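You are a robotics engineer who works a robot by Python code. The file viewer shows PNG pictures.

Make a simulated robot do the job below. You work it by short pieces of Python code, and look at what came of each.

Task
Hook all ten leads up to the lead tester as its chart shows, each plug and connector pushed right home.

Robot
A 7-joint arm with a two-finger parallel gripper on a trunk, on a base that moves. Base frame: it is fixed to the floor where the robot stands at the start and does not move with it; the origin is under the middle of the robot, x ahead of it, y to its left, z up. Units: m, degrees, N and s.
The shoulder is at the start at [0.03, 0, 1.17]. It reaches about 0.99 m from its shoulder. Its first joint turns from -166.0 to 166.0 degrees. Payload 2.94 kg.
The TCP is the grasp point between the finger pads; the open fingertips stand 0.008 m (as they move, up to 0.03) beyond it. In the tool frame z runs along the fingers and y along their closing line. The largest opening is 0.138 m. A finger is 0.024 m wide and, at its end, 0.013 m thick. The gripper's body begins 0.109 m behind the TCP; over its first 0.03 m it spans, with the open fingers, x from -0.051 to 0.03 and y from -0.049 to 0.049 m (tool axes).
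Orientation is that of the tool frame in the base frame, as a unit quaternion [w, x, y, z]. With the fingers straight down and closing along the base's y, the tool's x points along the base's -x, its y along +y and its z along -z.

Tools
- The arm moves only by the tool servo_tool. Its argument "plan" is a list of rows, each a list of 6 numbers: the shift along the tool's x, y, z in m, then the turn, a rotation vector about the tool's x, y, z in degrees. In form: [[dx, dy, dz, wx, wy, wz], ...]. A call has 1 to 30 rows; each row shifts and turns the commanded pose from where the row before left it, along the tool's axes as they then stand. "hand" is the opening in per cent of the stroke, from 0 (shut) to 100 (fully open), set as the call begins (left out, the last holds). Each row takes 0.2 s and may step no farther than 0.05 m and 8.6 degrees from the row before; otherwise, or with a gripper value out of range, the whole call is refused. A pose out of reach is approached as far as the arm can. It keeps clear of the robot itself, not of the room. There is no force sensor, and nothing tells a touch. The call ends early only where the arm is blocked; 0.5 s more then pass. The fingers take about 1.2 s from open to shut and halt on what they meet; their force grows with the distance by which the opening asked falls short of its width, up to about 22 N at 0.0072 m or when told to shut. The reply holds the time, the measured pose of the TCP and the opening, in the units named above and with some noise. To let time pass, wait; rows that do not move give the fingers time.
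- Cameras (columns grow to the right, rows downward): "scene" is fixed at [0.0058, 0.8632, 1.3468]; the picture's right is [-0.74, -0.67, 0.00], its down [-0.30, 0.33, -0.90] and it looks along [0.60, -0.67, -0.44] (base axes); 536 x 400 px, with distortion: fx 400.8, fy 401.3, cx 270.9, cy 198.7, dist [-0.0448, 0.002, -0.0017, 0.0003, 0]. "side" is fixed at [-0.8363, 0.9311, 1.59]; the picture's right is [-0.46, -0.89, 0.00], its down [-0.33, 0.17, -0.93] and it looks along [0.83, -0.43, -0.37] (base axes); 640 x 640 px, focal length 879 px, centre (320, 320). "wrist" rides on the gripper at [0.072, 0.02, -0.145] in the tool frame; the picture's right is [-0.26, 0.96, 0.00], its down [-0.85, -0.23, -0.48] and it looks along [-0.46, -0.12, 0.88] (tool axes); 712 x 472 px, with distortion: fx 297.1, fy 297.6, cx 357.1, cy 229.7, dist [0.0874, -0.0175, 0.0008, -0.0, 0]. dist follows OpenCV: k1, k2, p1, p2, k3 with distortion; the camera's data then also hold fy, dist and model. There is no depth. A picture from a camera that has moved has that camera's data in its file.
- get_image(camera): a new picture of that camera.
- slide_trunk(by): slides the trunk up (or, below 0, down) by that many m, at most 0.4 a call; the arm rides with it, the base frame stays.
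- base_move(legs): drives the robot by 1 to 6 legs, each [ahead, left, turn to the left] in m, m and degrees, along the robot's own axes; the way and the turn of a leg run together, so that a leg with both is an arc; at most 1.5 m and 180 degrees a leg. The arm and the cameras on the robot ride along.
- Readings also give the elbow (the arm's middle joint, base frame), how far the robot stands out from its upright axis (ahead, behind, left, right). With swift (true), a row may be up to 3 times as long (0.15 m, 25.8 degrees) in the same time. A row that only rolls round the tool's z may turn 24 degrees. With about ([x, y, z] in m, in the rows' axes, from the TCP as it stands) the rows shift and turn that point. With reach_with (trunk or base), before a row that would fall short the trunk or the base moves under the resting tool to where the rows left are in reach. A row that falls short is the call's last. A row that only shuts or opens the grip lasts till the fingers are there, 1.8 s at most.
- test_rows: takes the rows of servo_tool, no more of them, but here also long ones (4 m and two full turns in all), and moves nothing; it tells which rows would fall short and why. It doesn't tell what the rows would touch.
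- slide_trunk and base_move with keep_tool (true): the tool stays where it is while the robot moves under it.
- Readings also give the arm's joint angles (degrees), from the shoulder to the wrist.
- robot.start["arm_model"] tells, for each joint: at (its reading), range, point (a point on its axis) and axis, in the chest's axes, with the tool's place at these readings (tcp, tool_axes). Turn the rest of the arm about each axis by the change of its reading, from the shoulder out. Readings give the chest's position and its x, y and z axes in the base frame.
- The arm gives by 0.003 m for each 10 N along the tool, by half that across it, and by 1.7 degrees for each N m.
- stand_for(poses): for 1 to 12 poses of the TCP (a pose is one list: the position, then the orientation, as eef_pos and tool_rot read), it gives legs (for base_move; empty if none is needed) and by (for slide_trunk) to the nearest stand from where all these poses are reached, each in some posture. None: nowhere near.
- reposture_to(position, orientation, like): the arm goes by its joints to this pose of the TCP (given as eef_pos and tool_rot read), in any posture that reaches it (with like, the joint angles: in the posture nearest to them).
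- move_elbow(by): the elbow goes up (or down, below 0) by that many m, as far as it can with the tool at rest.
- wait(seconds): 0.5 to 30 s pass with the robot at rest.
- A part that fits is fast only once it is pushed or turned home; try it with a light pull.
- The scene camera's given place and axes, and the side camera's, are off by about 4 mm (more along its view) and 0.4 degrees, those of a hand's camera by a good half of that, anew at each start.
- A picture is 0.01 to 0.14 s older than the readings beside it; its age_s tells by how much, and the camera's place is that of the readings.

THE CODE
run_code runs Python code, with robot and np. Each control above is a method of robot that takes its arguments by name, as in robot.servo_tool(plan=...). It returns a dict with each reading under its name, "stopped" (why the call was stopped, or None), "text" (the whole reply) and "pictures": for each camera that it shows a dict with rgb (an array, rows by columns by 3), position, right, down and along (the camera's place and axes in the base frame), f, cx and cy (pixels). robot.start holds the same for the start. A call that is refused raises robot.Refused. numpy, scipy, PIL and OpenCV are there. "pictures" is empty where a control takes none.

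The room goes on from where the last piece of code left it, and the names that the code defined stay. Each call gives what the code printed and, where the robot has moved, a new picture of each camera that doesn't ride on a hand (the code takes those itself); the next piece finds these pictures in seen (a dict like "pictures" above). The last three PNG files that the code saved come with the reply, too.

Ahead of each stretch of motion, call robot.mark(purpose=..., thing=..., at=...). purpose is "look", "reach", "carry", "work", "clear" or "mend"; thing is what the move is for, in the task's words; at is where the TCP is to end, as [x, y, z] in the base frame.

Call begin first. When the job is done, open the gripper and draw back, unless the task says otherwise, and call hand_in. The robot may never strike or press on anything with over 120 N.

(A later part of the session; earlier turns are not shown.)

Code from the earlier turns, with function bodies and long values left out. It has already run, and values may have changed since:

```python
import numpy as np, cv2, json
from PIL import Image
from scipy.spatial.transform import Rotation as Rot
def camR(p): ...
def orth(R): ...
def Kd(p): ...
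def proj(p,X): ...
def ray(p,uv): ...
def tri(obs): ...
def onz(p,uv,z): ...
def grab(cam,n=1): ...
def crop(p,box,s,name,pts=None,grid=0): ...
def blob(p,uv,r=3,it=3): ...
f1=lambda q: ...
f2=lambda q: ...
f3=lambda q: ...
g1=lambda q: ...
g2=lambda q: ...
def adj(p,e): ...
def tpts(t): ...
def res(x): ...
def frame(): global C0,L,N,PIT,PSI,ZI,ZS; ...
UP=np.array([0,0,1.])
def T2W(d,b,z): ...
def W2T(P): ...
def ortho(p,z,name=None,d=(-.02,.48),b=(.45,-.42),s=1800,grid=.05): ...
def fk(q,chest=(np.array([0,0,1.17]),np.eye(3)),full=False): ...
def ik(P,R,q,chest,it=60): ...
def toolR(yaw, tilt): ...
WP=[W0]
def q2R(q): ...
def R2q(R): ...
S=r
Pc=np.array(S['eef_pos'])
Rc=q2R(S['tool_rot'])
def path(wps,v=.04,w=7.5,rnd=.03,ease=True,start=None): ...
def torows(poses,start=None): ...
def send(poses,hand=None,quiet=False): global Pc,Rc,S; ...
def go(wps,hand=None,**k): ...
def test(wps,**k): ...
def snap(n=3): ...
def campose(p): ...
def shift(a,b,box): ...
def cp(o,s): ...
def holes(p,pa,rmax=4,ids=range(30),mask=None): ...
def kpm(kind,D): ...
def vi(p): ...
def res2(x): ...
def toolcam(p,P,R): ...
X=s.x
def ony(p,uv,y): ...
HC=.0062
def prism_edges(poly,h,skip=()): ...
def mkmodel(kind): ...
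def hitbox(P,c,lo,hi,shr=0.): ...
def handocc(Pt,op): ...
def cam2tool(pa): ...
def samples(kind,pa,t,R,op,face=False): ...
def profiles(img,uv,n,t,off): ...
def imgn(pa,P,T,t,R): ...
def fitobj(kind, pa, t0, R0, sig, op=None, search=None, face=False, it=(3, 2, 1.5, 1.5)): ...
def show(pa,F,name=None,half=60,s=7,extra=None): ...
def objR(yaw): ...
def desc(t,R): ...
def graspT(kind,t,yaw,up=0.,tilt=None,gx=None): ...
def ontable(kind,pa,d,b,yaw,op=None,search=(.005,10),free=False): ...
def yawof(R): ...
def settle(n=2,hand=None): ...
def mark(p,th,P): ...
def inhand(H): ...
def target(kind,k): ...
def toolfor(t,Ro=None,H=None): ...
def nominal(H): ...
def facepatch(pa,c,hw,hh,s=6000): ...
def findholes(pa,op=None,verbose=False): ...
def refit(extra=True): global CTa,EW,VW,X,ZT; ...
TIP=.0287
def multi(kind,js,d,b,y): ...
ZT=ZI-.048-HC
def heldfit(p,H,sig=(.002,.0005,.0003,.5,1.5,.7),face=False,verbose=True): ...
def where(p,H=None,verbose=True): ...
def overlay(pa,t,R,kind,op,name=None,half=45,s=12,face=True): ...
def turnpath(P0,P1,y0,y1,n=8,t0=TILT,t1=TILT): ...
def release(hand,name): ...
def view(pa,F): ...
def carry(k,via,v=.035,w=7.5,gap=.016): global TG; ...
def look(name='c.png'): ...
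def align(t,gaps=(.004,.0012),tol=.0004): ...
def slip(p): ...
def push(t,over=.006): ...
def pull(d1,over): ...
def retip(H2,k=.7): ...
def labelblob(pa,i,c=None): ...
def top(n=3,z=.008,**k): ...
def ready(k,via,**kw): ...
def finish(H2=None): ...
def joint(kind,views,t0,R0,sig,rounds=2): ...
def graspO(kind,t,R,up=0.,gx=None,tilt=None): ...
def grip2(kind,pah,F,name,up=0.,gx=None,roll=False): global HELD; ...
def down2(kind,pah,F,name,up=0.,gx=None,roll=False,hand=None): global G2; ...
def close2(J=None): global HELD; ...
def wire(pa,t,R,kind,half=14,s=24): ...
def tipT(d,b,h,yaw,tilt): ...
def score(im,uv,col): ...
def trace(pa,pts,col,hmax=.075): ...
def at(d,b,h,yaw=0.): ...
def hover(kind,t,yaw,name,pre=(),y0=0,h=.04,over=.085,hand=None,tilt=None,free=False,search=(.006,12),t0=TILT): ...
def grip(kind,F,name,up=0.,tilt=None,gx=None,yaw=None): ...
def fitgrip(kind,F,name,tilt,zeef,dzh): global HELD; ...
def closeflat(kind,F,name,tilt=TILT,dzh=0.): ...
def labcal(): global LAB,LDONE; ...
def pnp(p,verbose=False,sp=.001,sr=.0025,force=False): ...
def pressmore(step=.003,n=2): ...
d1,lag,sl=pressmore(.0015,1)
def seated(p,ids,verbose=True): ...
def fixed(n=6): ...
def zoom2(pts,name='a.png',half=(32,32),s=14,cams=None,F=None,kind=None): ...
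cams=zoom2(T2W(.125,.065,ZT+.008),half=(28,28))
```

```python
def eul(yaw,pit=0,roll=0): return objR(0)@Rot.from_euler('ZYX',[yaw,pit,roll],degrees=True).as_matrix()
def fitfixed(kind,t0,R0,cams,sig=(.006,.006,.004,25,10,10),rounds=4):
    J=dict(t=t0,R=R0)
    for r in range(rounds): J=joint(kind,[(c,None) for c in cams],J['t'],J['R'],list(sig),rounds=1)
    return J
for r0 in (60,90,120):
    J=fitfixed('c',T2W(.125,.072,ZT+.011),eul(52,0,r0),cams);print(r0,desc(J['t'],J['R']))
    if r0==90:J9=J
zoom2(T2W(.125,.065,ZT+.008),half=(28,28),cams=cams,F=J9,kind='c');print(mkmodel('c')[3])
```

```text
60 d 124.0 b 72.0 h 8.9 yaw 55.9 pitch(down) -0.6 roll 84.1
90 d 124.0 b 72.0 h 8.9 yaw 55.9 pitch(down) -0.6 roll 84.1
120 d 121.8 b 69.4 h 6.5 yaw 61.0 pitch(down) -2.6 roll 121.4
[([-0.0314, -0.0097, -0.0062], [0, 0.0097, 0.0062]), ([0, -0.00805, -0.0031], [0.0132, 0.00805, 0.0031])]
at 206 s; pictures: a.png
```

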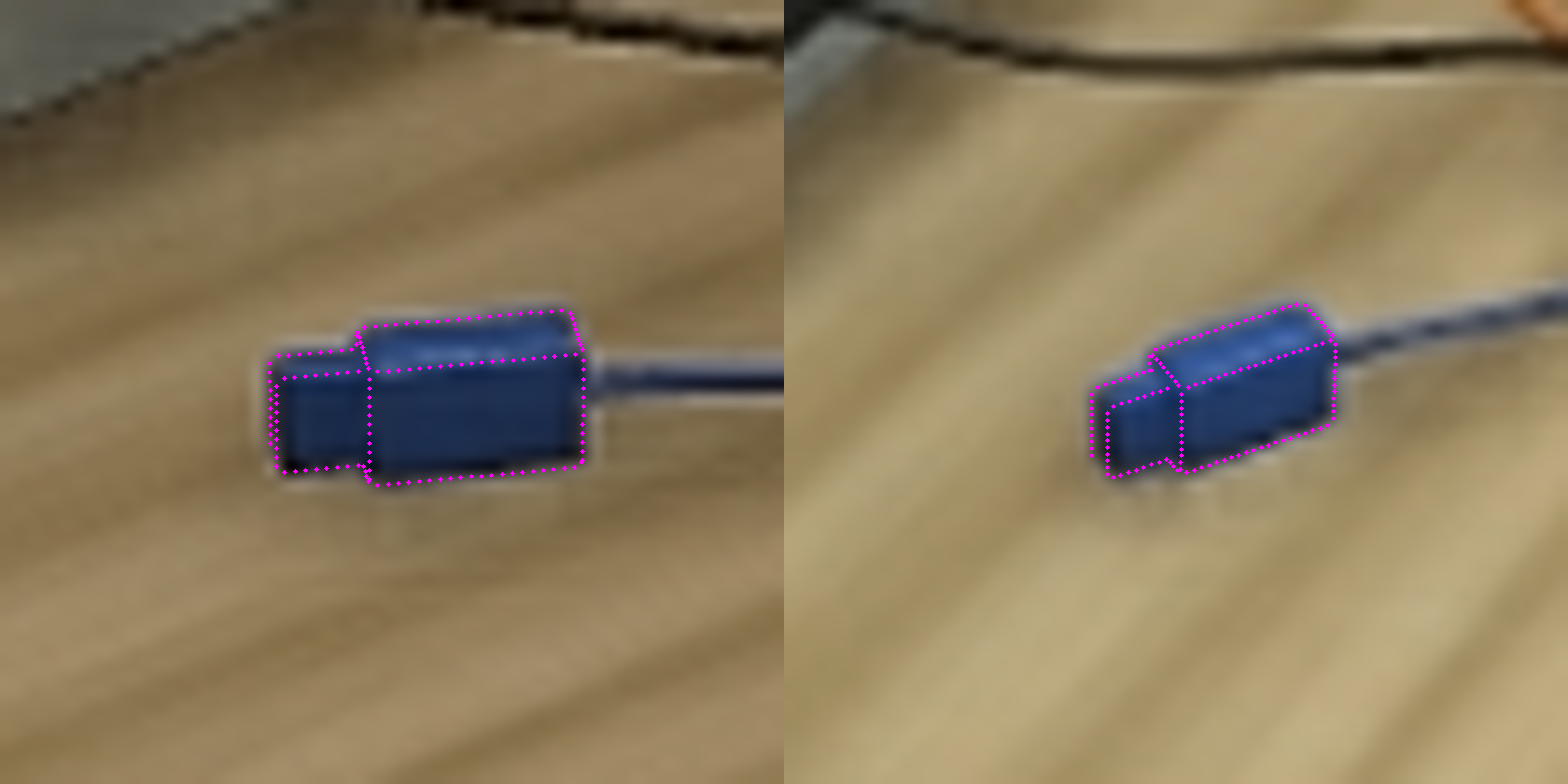

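```python
pre=release(26,'blue plug')
pre=pre+[(T2W(.11,-.16,1.01),toolR(10,20))]
Rb=objR(56);tb=T2W(.124,.072,ZT+HC)
G,RG=graspT('c',tb-Rb[:,1]*.004,56)
wps=pre+[(T2W(.13,-.03,.99),toolR(35,20)),(G+UP*.09,RG),(G+UP*.04,RG)]
print(robot.test_rows(plan=torows(wps))['text'])
mark('reach','blue connector',G)
send(path(wps),24);settle(1)
w=snap(3);pa,n=pnp(w,True)
Fb=fitobj('c',pa,T2W(.124,.072,ZT+.0097),eul(56,0,90),[.005,.002,.005,8,4,4],S['opening'])
print(desc(Fb['t'],Fb['R']),Fb['rms'],Fb['n']);view(pa,Fb)
Jb=joint('c',[(pa,S['opening'])]+[(c,None) for c in fixed()],Fb['t'],Fb['R'],[.003,.003,.003,8,4,4]);print(desc(Jb['t'],Jb['R']))
pa_,o=seated(WP[-1],[('p',5),('c',5),('c',4)])
```

```text
every row is in reach
t 209.4 at dbz [135.4  47.9 852.4] err dbz [ 2.9  0.3 -0.5] rot [-0.21 -0.06  0.12] open 0.0327 q [19.7, 55.0, 24.8, 90.7, -5.4, 27.6, -58.3] 
pnp [ 0  1  2 19] labels [2, 4] [-0.8 -0.8 -0.2  0.1 -1.4 -0.8] res/sig 0.3
d 126.4 b 70.1 h 15.3 yaw 55.2 pitch(down) -2.2 roll 90.2 0.42 128
d 124.3 b 72.4 h 9.4 yaw 55.3 pitch(down) -0.4 roll 91.6
p 5 d -0.5 b -33.9 h 124.5 yaw 0.1 pitch(down) -0.7 roll -0.2 0.25 46
c 5 d 0.1 b -34.1 h 54.3 yaw -0.1 pitch(down) -0.3 roll -0.1 0.18 114
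c 4 d 0.0 b 33.7 h 54.1 yaw 0.4 pitch(down) -0.1 roll 0.2 0.32 61
at 210 s; pictures: scene, side, a.png
```

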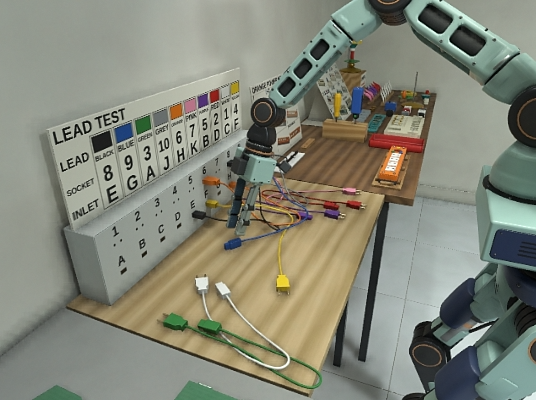

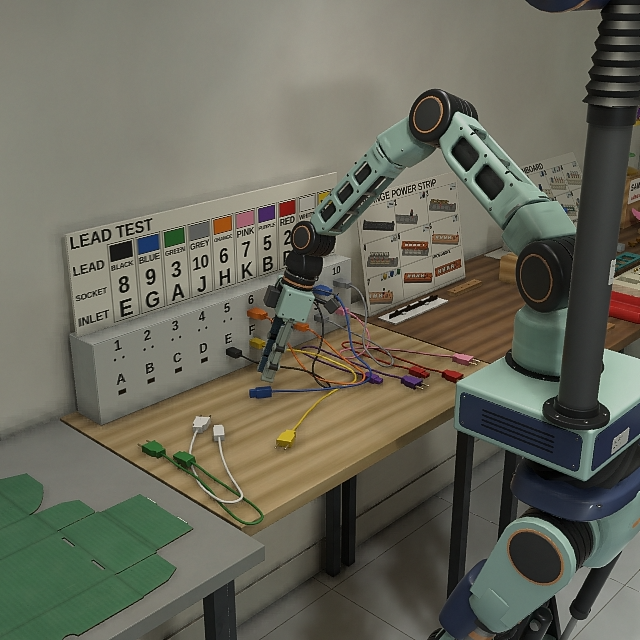

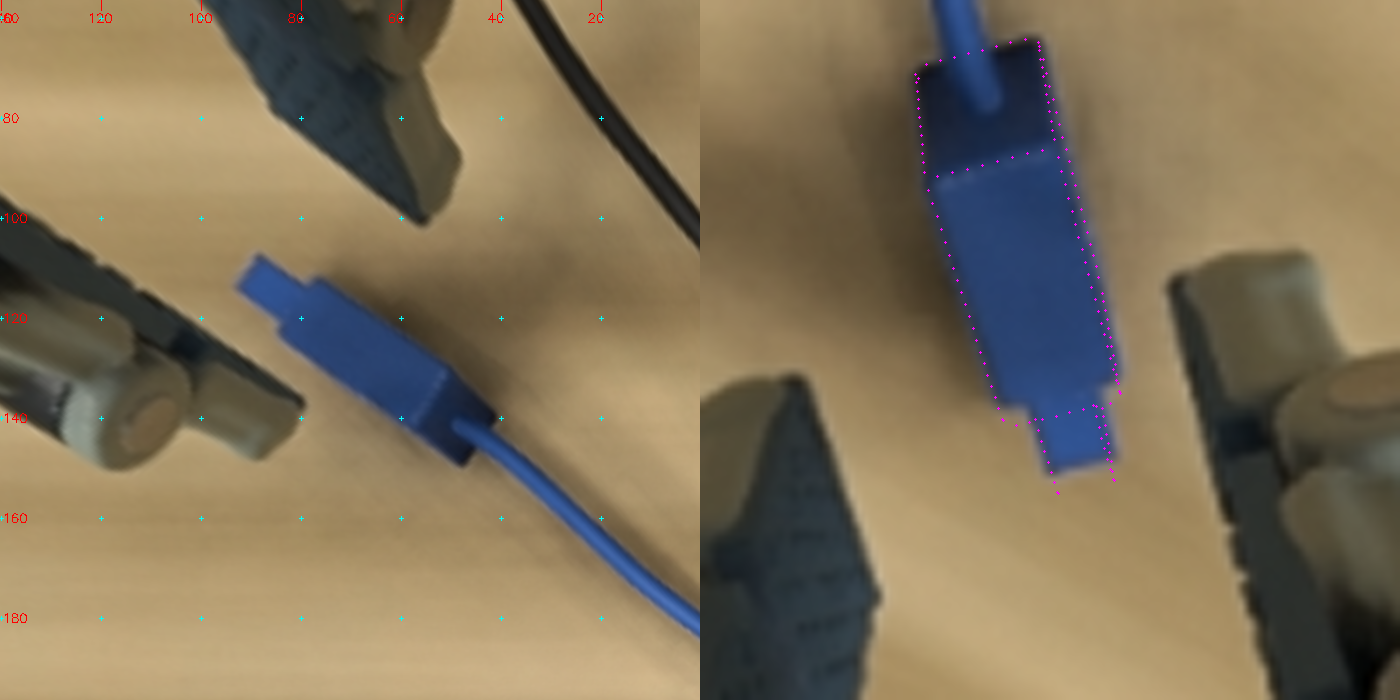

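```python
e=cam2tool(pa)[0]-Pc;print((W2T(Pc+e)-W2T(Pc))*1000)
yb=55.3;Rb=objR(yb);tb=Jb['t'].copy()
A,RA=graspT('c',tb-Rb[:,1]*.007,yb,up=.0125,gx=.009);A=A-.8*e
B=A-Rb[:,1]*.012
mark('work','blue connector',B)
send(path([(A+UP*.008,RA),(A,RA),(B,RA)],v=.008,rnd=.002));settle(1)
w=snap(3);pa,n=pnp(w,True);q=W2T(tb-Rb[:,1]*.016)
F=ontable('c',pa,q[0],q[1],yb,S['opening'],(.008,14));print(desc(F['t'],F['R']),F['rms'],F['n']);view(pa,F)
zoom2(T2W(.118,.06,ZT+.008),'b.png',half=(28,28))[0]['f']
```

```text
[ 2.3202 -0.825  -0.1691]
t 211.3 at dbz [117.5  46.8 825. ] err dbz [ 1.8 -1.4 -2.2] rot [-0.24  0.18 -0.05] open 0.0327 q [18.1, 60.2, 23.5, 85.0, -5.8, 27.9, -58.0] 
pnp [2 3] labels [] [ 0.2  0.5 -0.1  0.6 -0.1  0.4] res/sig 0.04
d 112.6 b 71.8 h 6.2 yaw 50.8 pitch(down) -0.1 roll 0.0 0.47 64
at 212 s; pictures: scene, side, a.png, b.png
```

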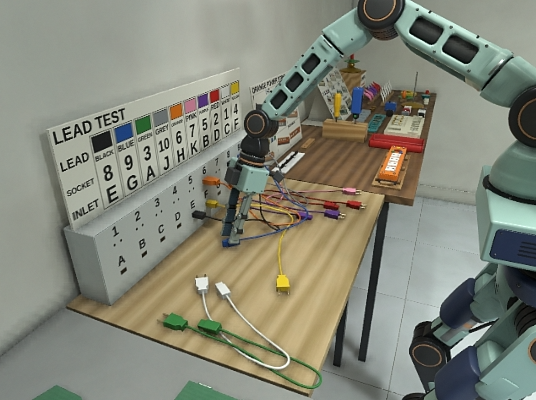

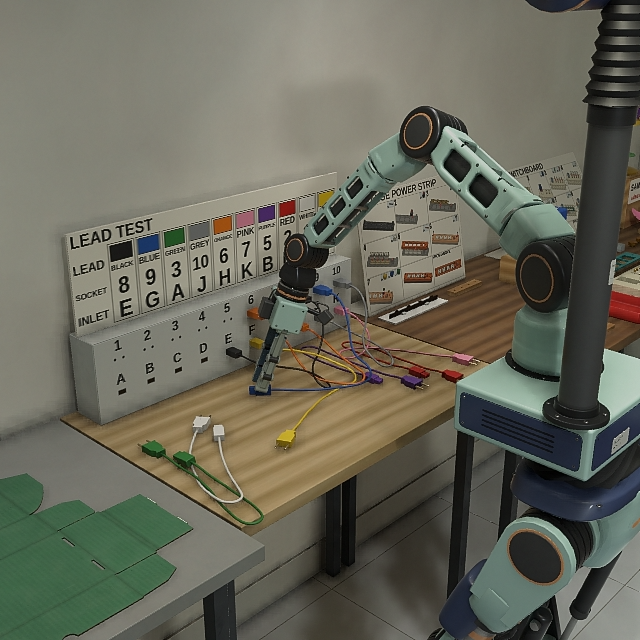

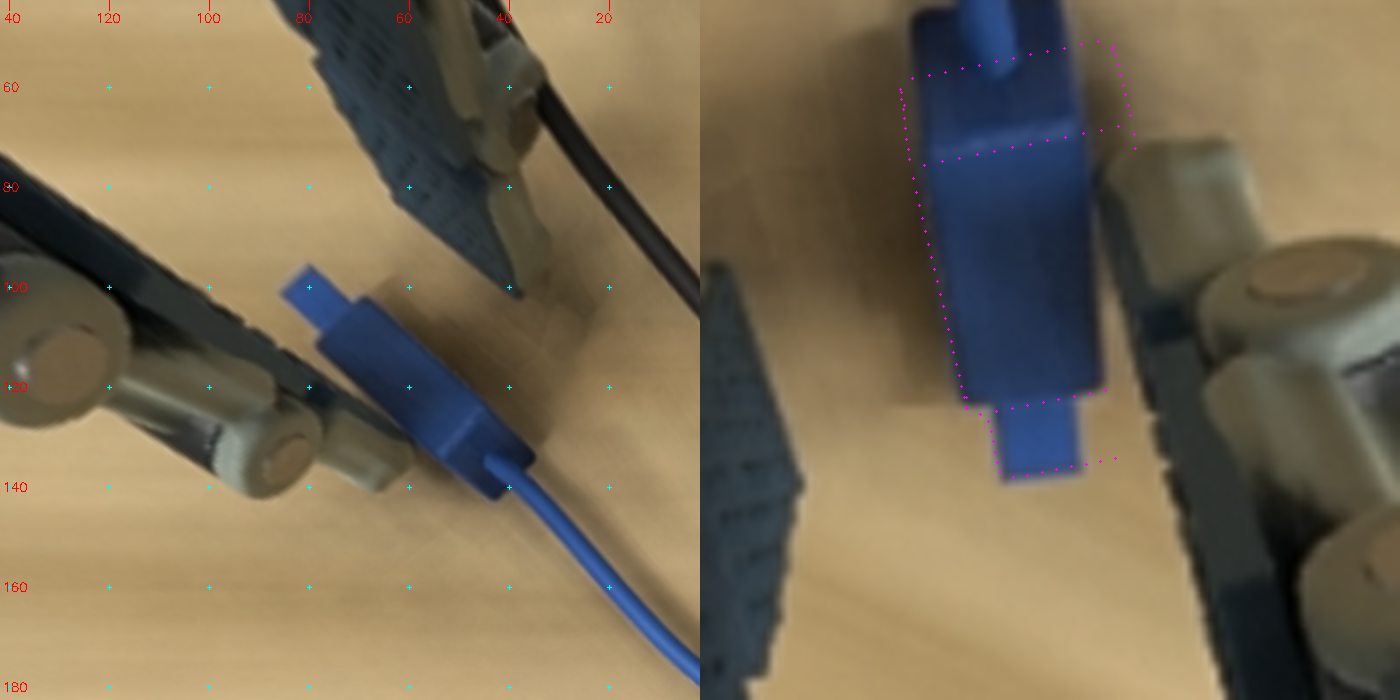

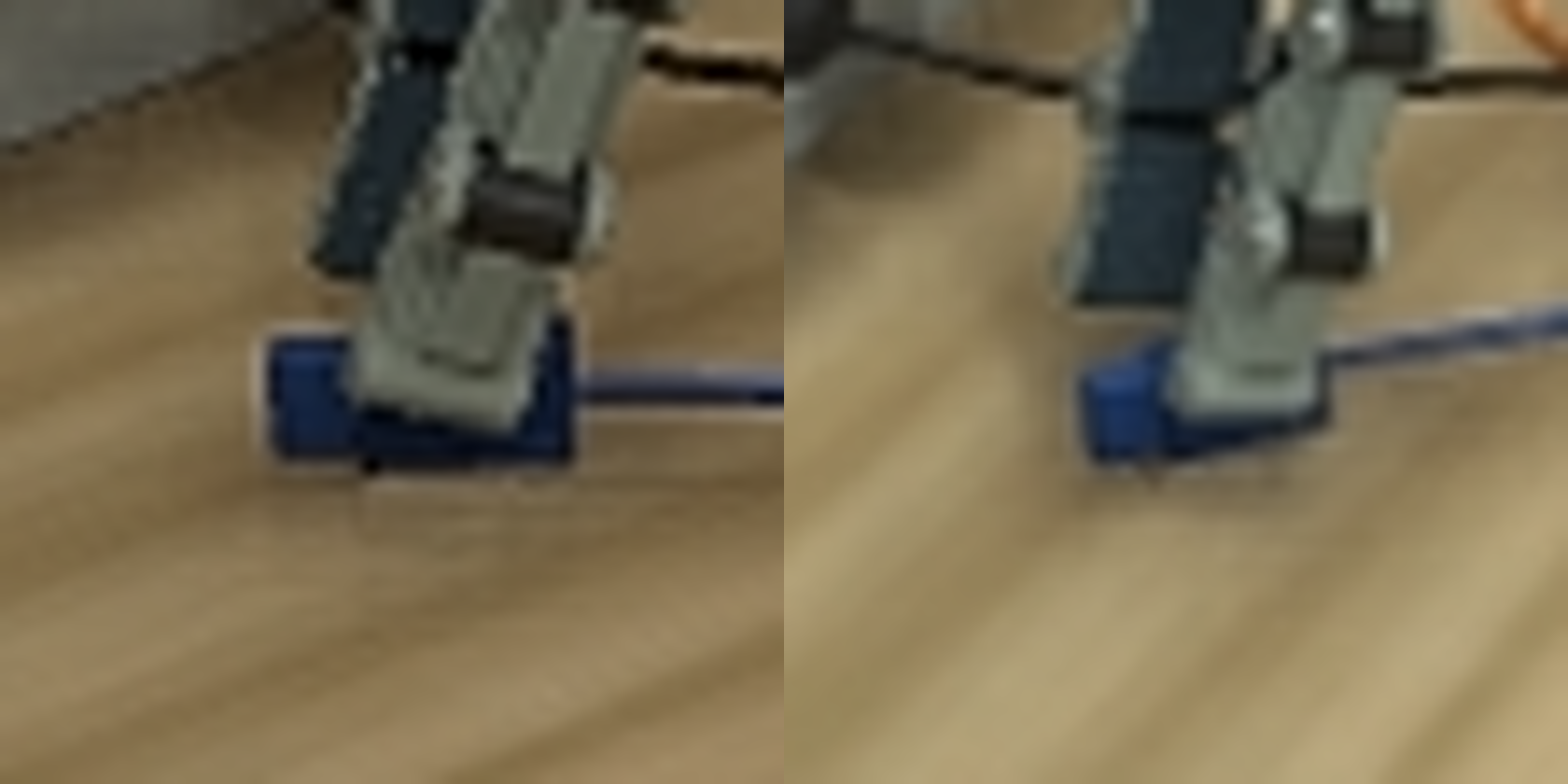

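```python
Js=fitobj('c',pa,T2W(.113,.068,ZT+.0097),eul(46,0,90),[.004,.0003,.004,4,1,6],S['opening']);print(desc(Js['t'],Js['R']),Js['rms'])
pt,Rt=cam2tool(pa);tip=pt+Rt@[.012,S['opening']/2,TIP];print('pad corner in connector frame',(Js['R'].T@(tip-Js['t'])*1000).round(1),'h',(tip[2]-ZT)*1000)
r=-objR(48)[:,1];P0=Pc.copy()
mark('mend','blue connector',P0+r*.014+UP*.007)
send([(P0+r*a+UP*b,Rc) for a,b in[(.002,.0028),(.0045,.0055),(.009,.0072),(.014,.0072)]]);settle(1)
w=snap(3);pa,n=pnp(w,True);q=W2T(Js['t']+r*.016)
F=ontable('c',pa,q[0],q[1],46,S['opening'],(.008,14));print(desc(F['t'],F['R']),F['rms'],F['n']);view(pa,F)
```

```text
d 115.9 b 61.8 h 9.8 yaw 46.3 pitch(down) 11.3 roll 88.9 0.31
pad corner in connector frame [-17.6  -1.5  -7. ] h 11.664034058720297
t 212.7 at dbz [107.1  37.4 832.2] err dbz [ 1.8 -0.2 -2.7] rot [-0.24  0.18 -0.05] open 0.0327 q [18.7, 60.6, 23.8, 82.3, -5.9, 30.3, -58.6] 
pnp [1 2 3] labels [3] [ 0.5 -0.6 -0.9 -0.5 -0.7  0. ] res/sig 0.35
d 105.3 b 58.2 h 6.2 yaw 47.9 pitch(down) -0.0 roll 0.0 0.32 89
at 213 s; pictures: scene, side, a.png
```

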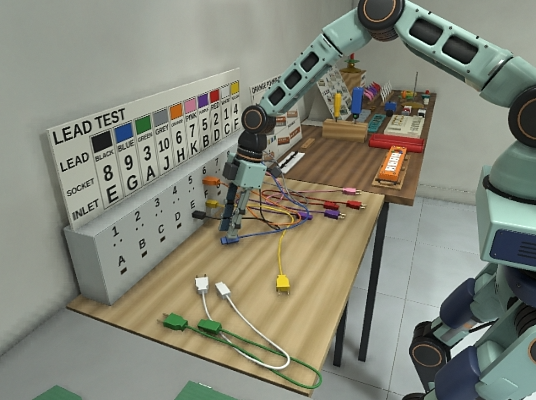

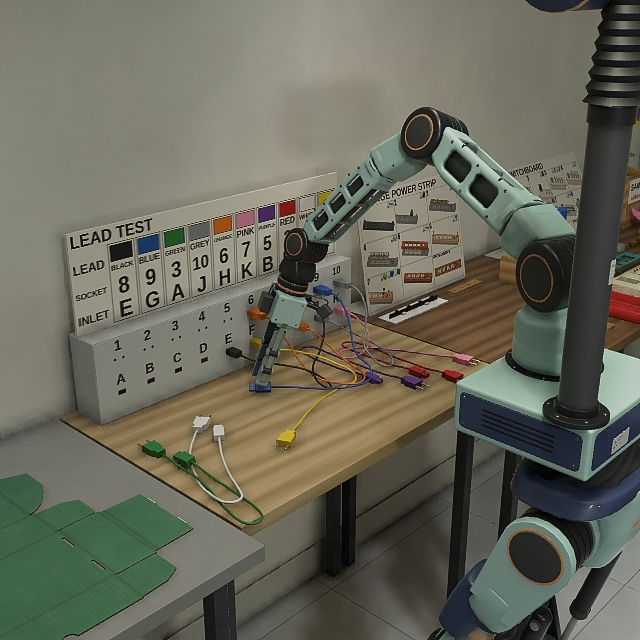

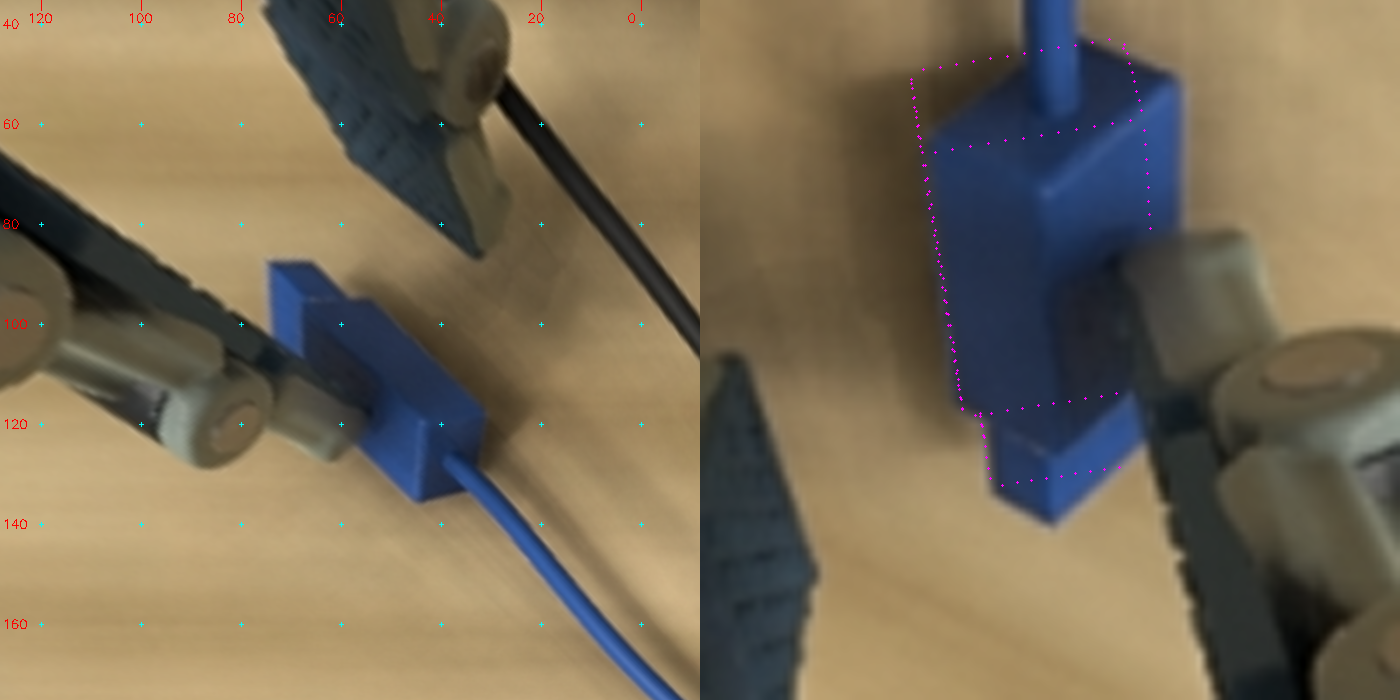

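```python
cams=fixed()
Js=joint('c',[(pa,S['opening'])],T2W(.107,.057,ZT+.0112),eul(45,0,135),[.004,.004,.001,12,2,6],rounds=4);print(desc(Js['t'],Js['R']))
pt,Rt=cam2tool(pa);tip=pt+Rt@[.012,S['opening']/2,TIP];print('pad corner in connector frame',(Js['R'].T@(tip-Js['t'])*1000).round(1),'h',(tip[2]-ZT)*1000)
overlay(pa,Js['t'],Js['R'],'c',S['opening'],'a.png',half=55,s=8,face=False)
zoom2(T2W(.112,.05,ZT+.008),'b.png',half=(28,28),cams=cams,F=Js,kind='c');None
```

```text
d 106.9 b 57.4 h 11.0 yaw 45.5 pitch(down) -0.0 roll 136.4
pad corner in connector frame [-20.1   3.7  -7.1] h 18.72366573508466
at 213 s; pictures: a.png, b.png
```

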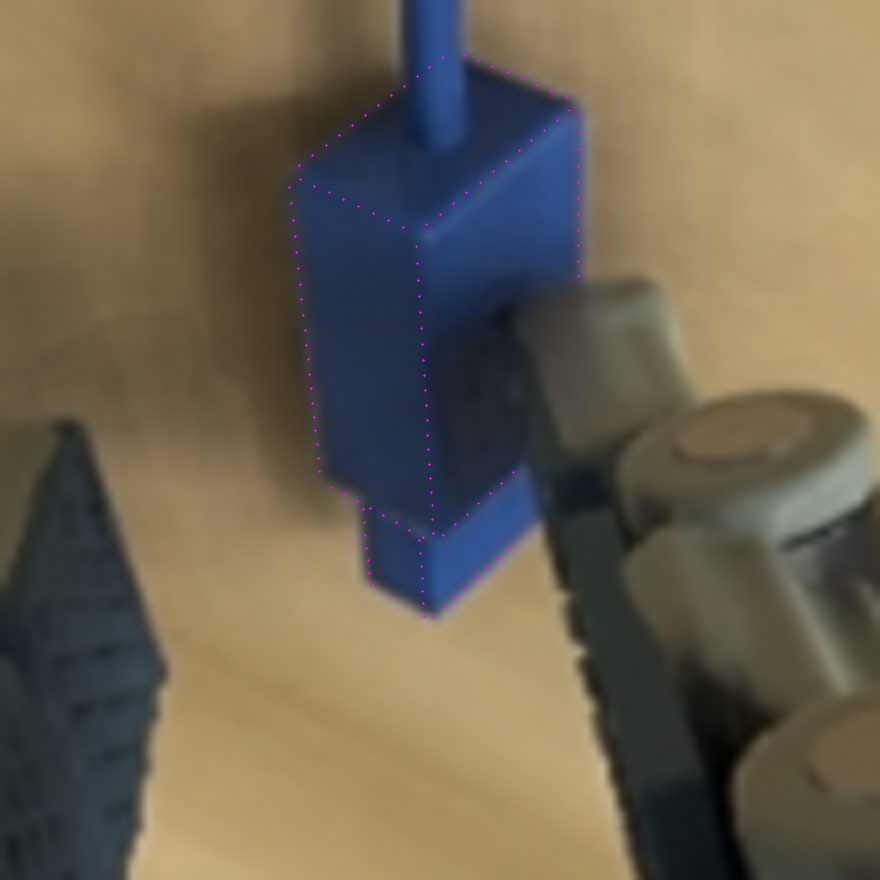

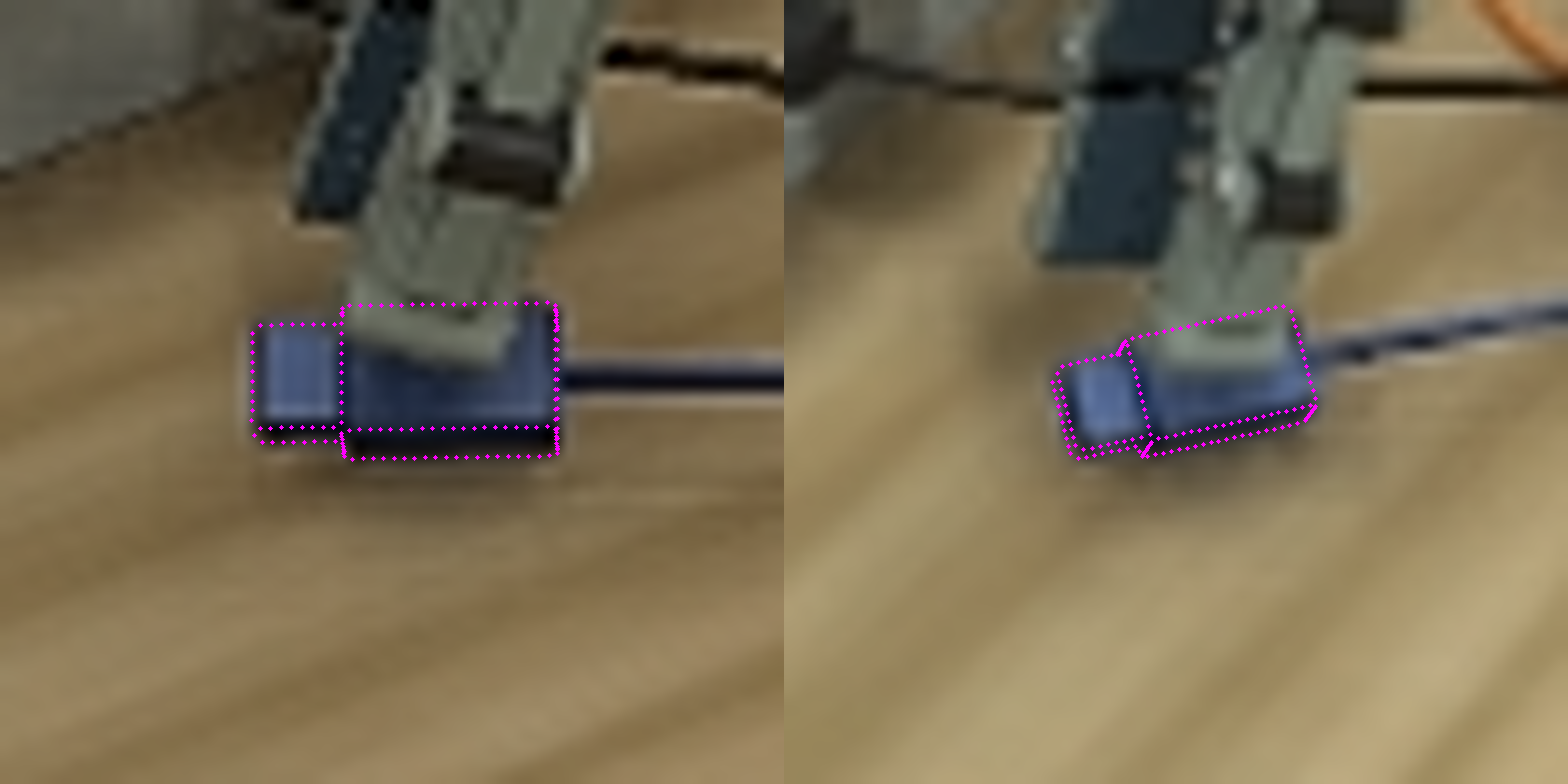

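```python
r=-objR(45.5)[:,1];P0=Pc.copy();a0=np.radians(1.6)
arc=[P0+r*.0189*(np.sin(a)-np.sin(a0))+UP*.0189*(np.cos(a)-np.cos(a0)) for a in np.radians([12,22,32])]
mark('mend','blue connector',arc[-1])
send([(p,Rc) for p in arc]);settle(1)
w=snap(3);pa,n=pnp(w,True);q=W2T(Js['t']+r*.006)
J2=joint('c',[(pa,S['opening'])],T2W(q[0],q[1],ZT+.007),eul(44,0,175),[.004,.004,.002,12,2,6],rounds=4);print(desc(J2['t'],J2['R']))
pt,Rt=cam2tool(pa);tip=pt+Rt@[.012,S['opening']/2,TIP];print('pad corner in connector frame',(J2['R'].T@(tip-J2['t'])*1000).round(1),'h',(tip[2]-ZT)*1000)
overlay(pa,J2['t'],J2['R'],'c',S['opening'],'a.png',half=55,s=8,face=False)
zoom2(T2W(.112,.05,ZT+.008),'b.png',half=(28,28),F=J2,kind='c');None
```

```text
t 214.1 at dbz [100.4  30.7 829.3] err dbz [ 1.7 -1.2 -2.4] rot [-0.16  0.11 -0.15] open 0.0325 q [19.1, 61.7, 23.9, 80.4, -6.0, 31.3, -59.4] 
pnp [2 3] labels [] [-0.3 -0.1 -0.6  1.3 -0.6 -0.9] res/sig 0.16
d 101.6 b 51.8 h 7.0 yaw 42.7 pitch(down) 0.6 roll 170.1
pad corner in connector frame [-20.1   2.   -8.4] h 15.832523259486253
at 215 s; pictures: scene, side, a.png, b.png
```

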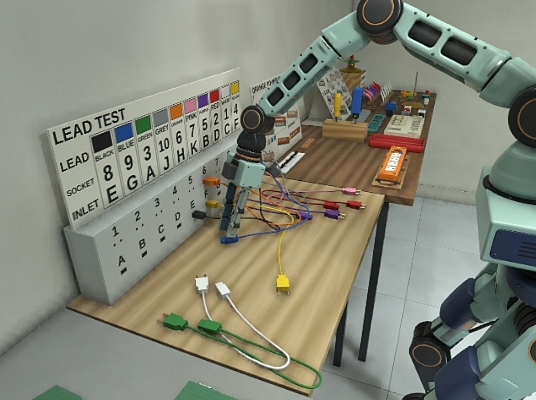

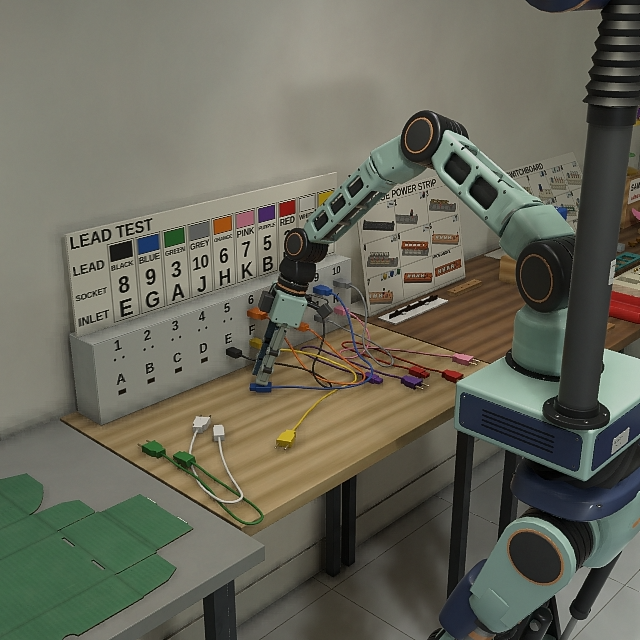

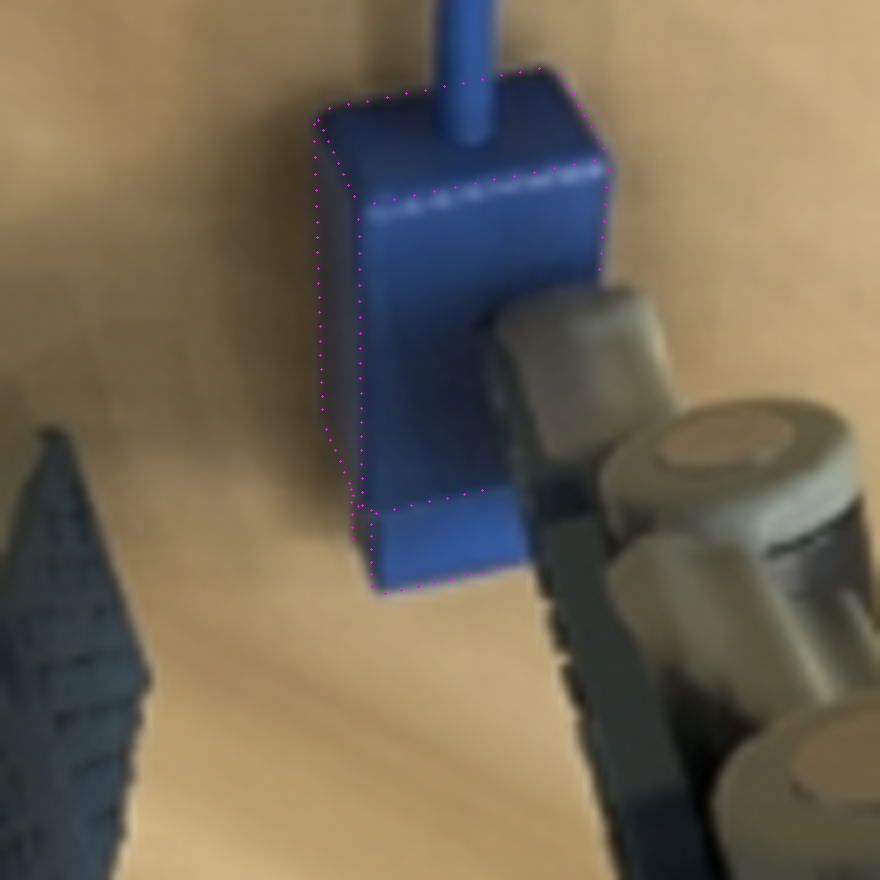

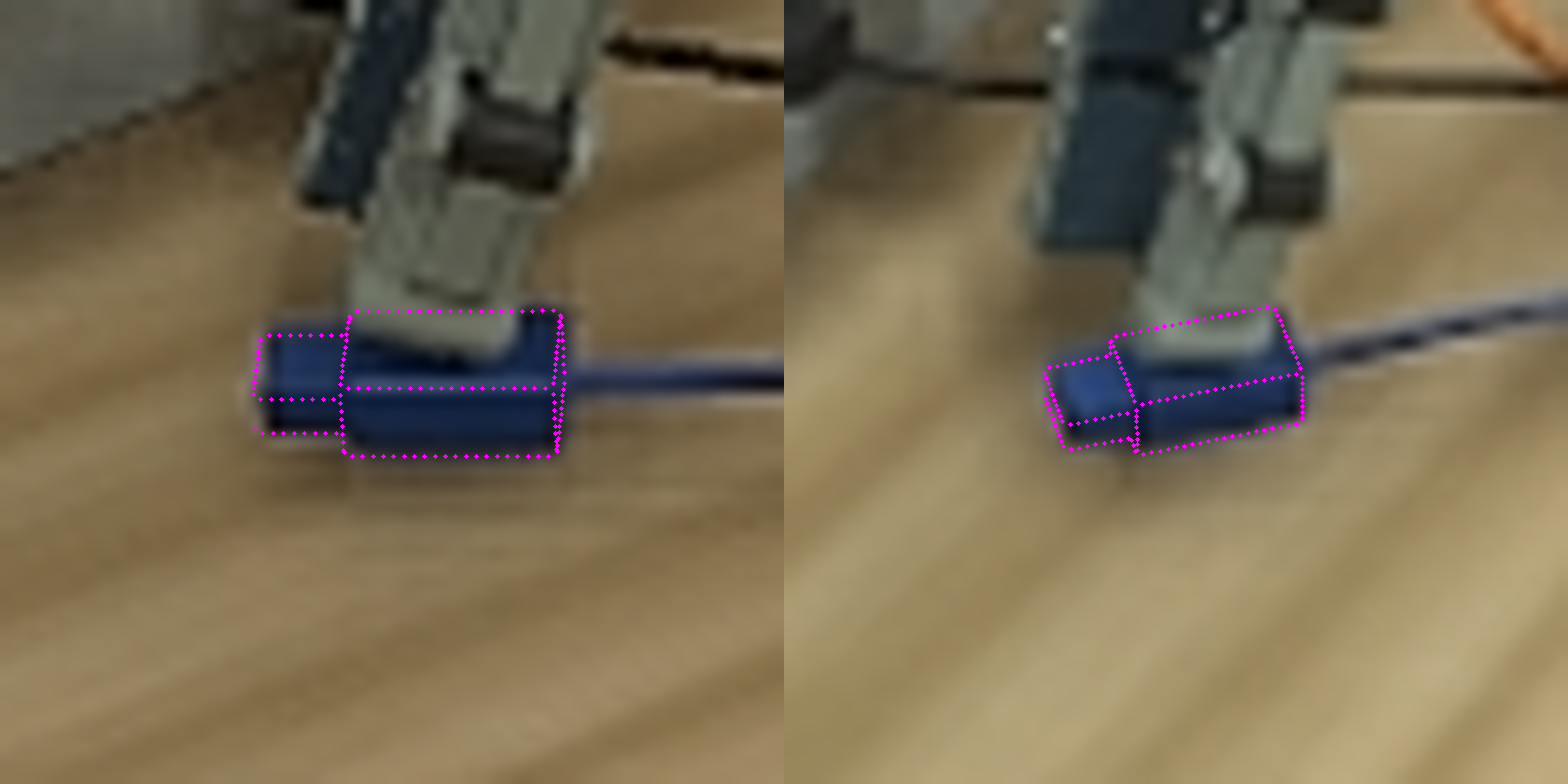

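```python
e=cam2tool(pa)[0]-Pc
yb=yawof(J2['R']);A,RA=graspT('c',J2['t'],yb,up=.014);A=A-.8*e
mark('reach','blue connector',A-UP*.014)
send(path([(A,RA)],v=.01));settle(1)
w=snap(3);pa,n=pnp(w,True);q=W2T(J2['t'])
F=ontable('c',pa,q[0],q[1],yb,S['opening'],(.005,8));print(desc(F['t'],F['R']),F['rms'],F['n']);view(pa,F)
zoom2(T2W(.112,.05,ZT+.008),'b.png',half=(28,28),F=F,kind='c');None
```

```text
t 215.6 at dbz [119.9  34.6 828.1] err dbz [ 2.4 -1.  -3.6] rot [ 0.06 -0.07 -0.03] open 0.0328 q [16.0, 57.0, 19.2, 89.9, -2.3, 21.3, -47.9] 
pnp [2 3 6] labels [] [ 0.1 -0.4 -0.5 -0.1 -0.9 -0.2] res/sig 0.48
d 102.3 b 55.2 h 6.1 yaw 41.0 pitch(down) -0.1 roll -0.1 0.36 107
at 216 s; pictures: scene, side, a.png, b.png
```

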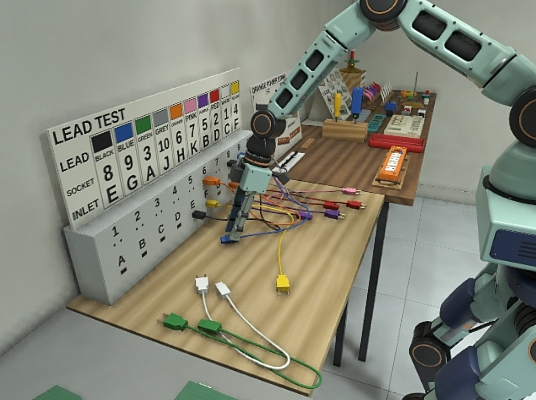

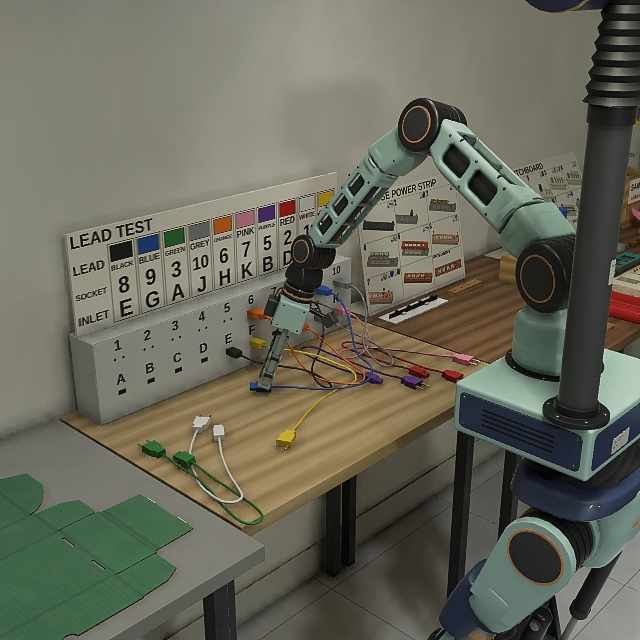

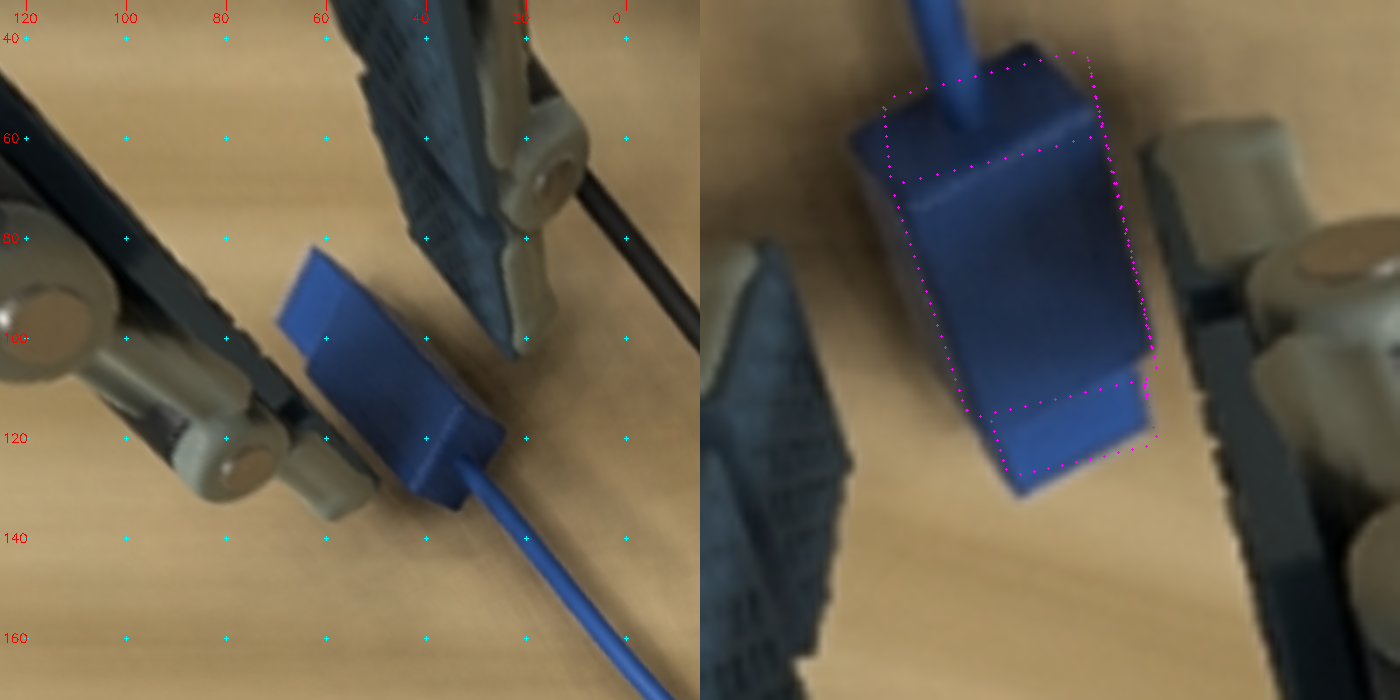

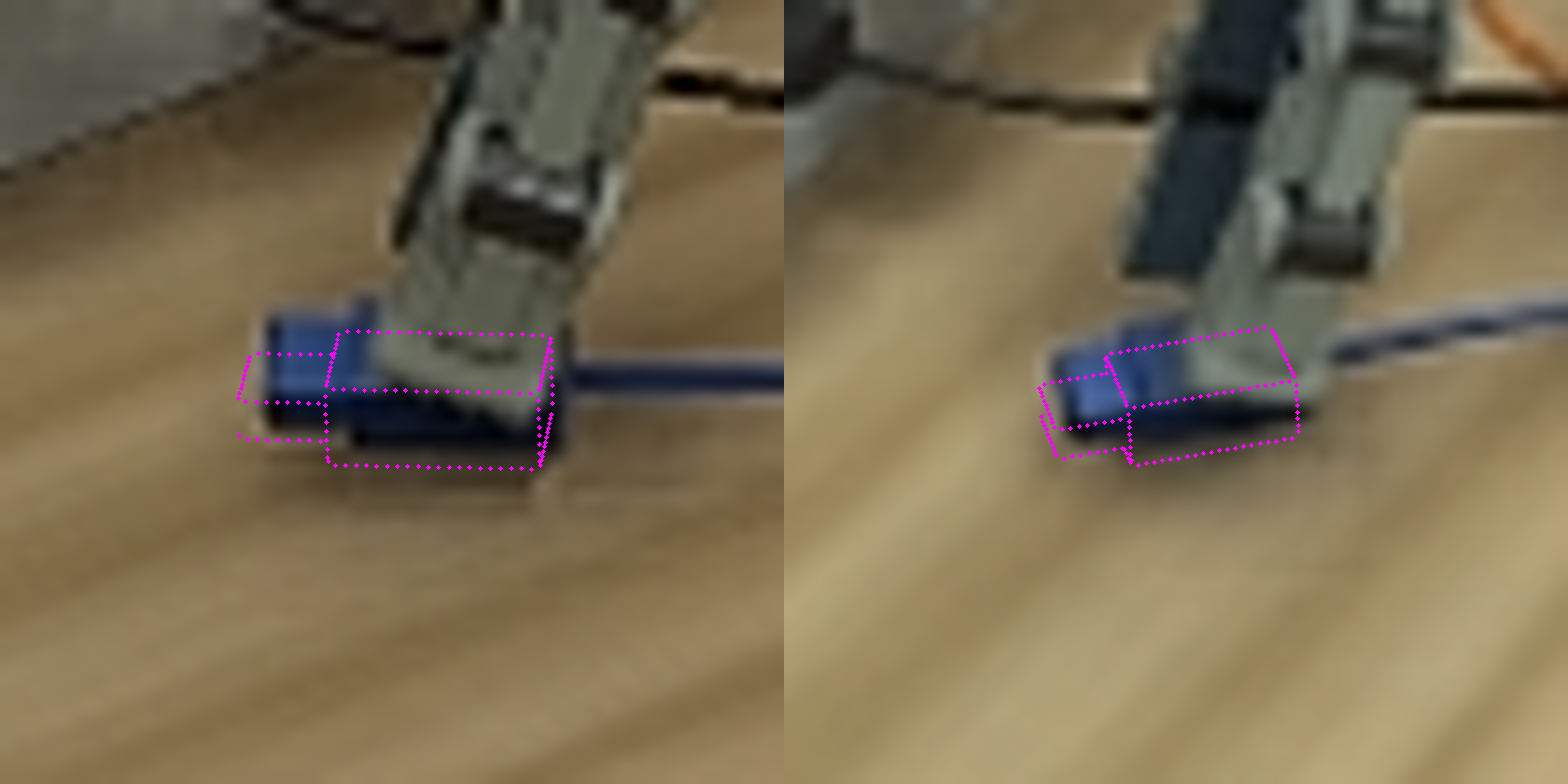

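```python
J3=joint('c',[(pa,S['opening'])],T2W(.102,.052,ZT+.009),eul(42,0,158),[.004,.004,.001,12,2,6],rounds=4);print('before',desc(J3['t'],J3['R']))
w=snap(3);pa,n=pnp(w,True)
J3=joint('c',[(pa,S['opening'])],J3['t'],J3['R'],[.004,.004,.001,12,2,6],rounds=4);print('now',desc(J3['t'],J3['R']))
pt,Rt=cam2tool(pa);tip=pt+Rt@[.012,S['opening']/2,TIP];print('pad corner in connector frame',(J3['R'].T@(tip-J3['t'])*1000).round(1),'h',(tip[2]-ZT)*1000)
overlay(pa,J3['t'],J3['R'],'c',S['opening'],'a.png',half=55,s=8,face=False);None
```

```text
before d 103.1 b 52.7 h 8.8 yaw 42.2 pitch(down) -0.1 roll 158.9
pnp [2 3 6] labels [] [ 0.1 -0.4 -0.5 -0.1 -0.9 -0.2] res/sig 0.49
now d 103.2 b 52.7 h 9.0 yaw 42.2 pitch(down) -0.1 roll 159.0
pad corner in connector frame [-27.9 -10.7  -9.8] h 14.166535026612802
at 216 s; pictures: a.png
```

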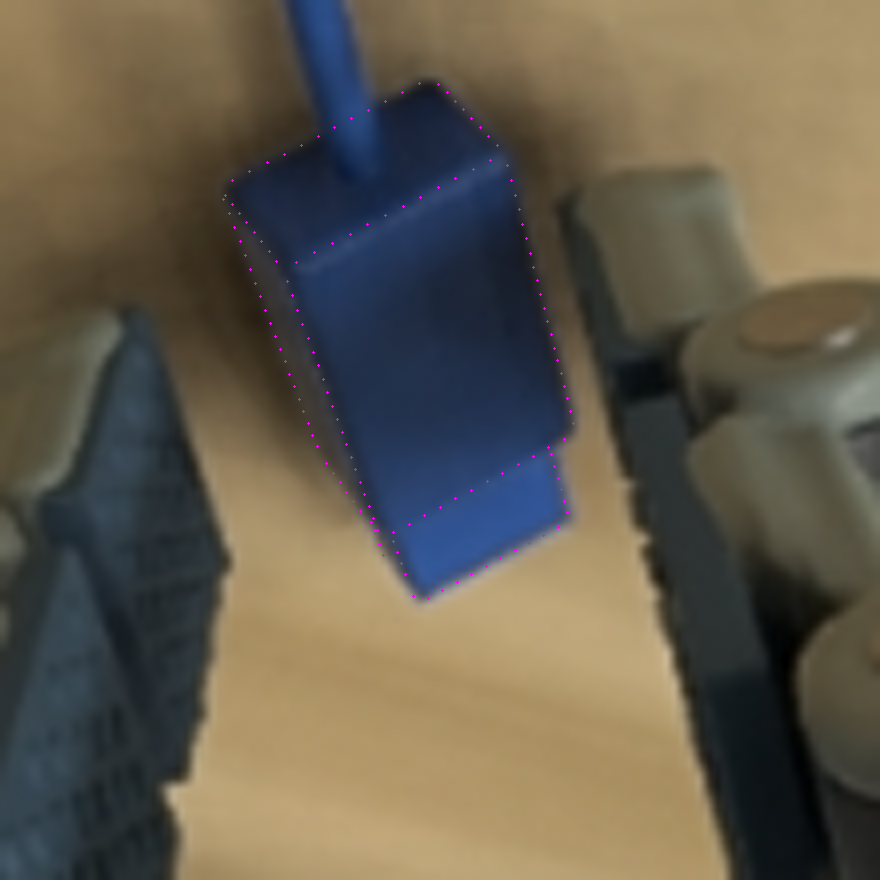

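```python
e=cam2tool(pa)[0]-Pc;yb=yawof(J3['R']);r=-objR(yb)[:,1]
print('hand centre right of connector',(pt+Rt@[0,0,TIP]-J3['t'])@r*1000,(W2T(Pc+e)-W2T(Pc))*1000)
G,RG=graspT('c',J3['t']+r*.0025,yb);G=G-e*[1,1,.9]
mark('reach','blue connector',G)
send(path([(G,RG)],v=.01),quiet=True)
e1=S['eef_pos'][2]
send([(G+r*.0015,RG),(G+r*.003,RG),(G+r*.003,RG),(G+r*.003,RG)],hand=0);settle(1);print(S['opening'])
snap(3);pa,F2=fitgrip('c',dict(t=J3['t']+r*.005),'blue connector',20,(e1+S['eef_pos'][2])/2,0.)
Ff=fitobj('c',pa,F2['t'],F2['R'],[.002,.001,.002,10,4,2],S['opening']);print('free',desc(Ff['t'],Ff['R']),Ff['rms'])
```

```text
hand centre right of connector 2.7675976975354937 [ 0.8049 -1.654  -2.5467]
t 217.6 at dbz [118.2  32.6 814.7] err dbz [ 0.6  0.8 -1.1] rot [ 0.05 -0.16 -0.04] open 0.0205 q [15.5, 58.7, 18.8, 88.6, -2.4, 20.9, -47.7] 
0.0205
pnp [3] labels [] [-0.2 -0.4  0.2 -0.7  0.3 -0.1] res/sig 0.0
z cam/eef/cmd [-0.9 -1.6  0. ] free-height fit [-0.23  0.03  0.25 -0.11 -0.14 -0.04]
gripped d 100.8 b 48.7 h 6.2 yaw 41.6 pitch(down) -0.3 roll -0.1 0.34 86 in hand: fwd 13.71 left 0.29 up 0.39 yaw -0.7 pitch(down) -0.4 roll -0.0
free d 100.5 b 48.7 h 6.0 yaw 41.5 pitch(down) -0.6 roll -2.4 0.3
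at 218 s; pictures: scene, side, b.png
```

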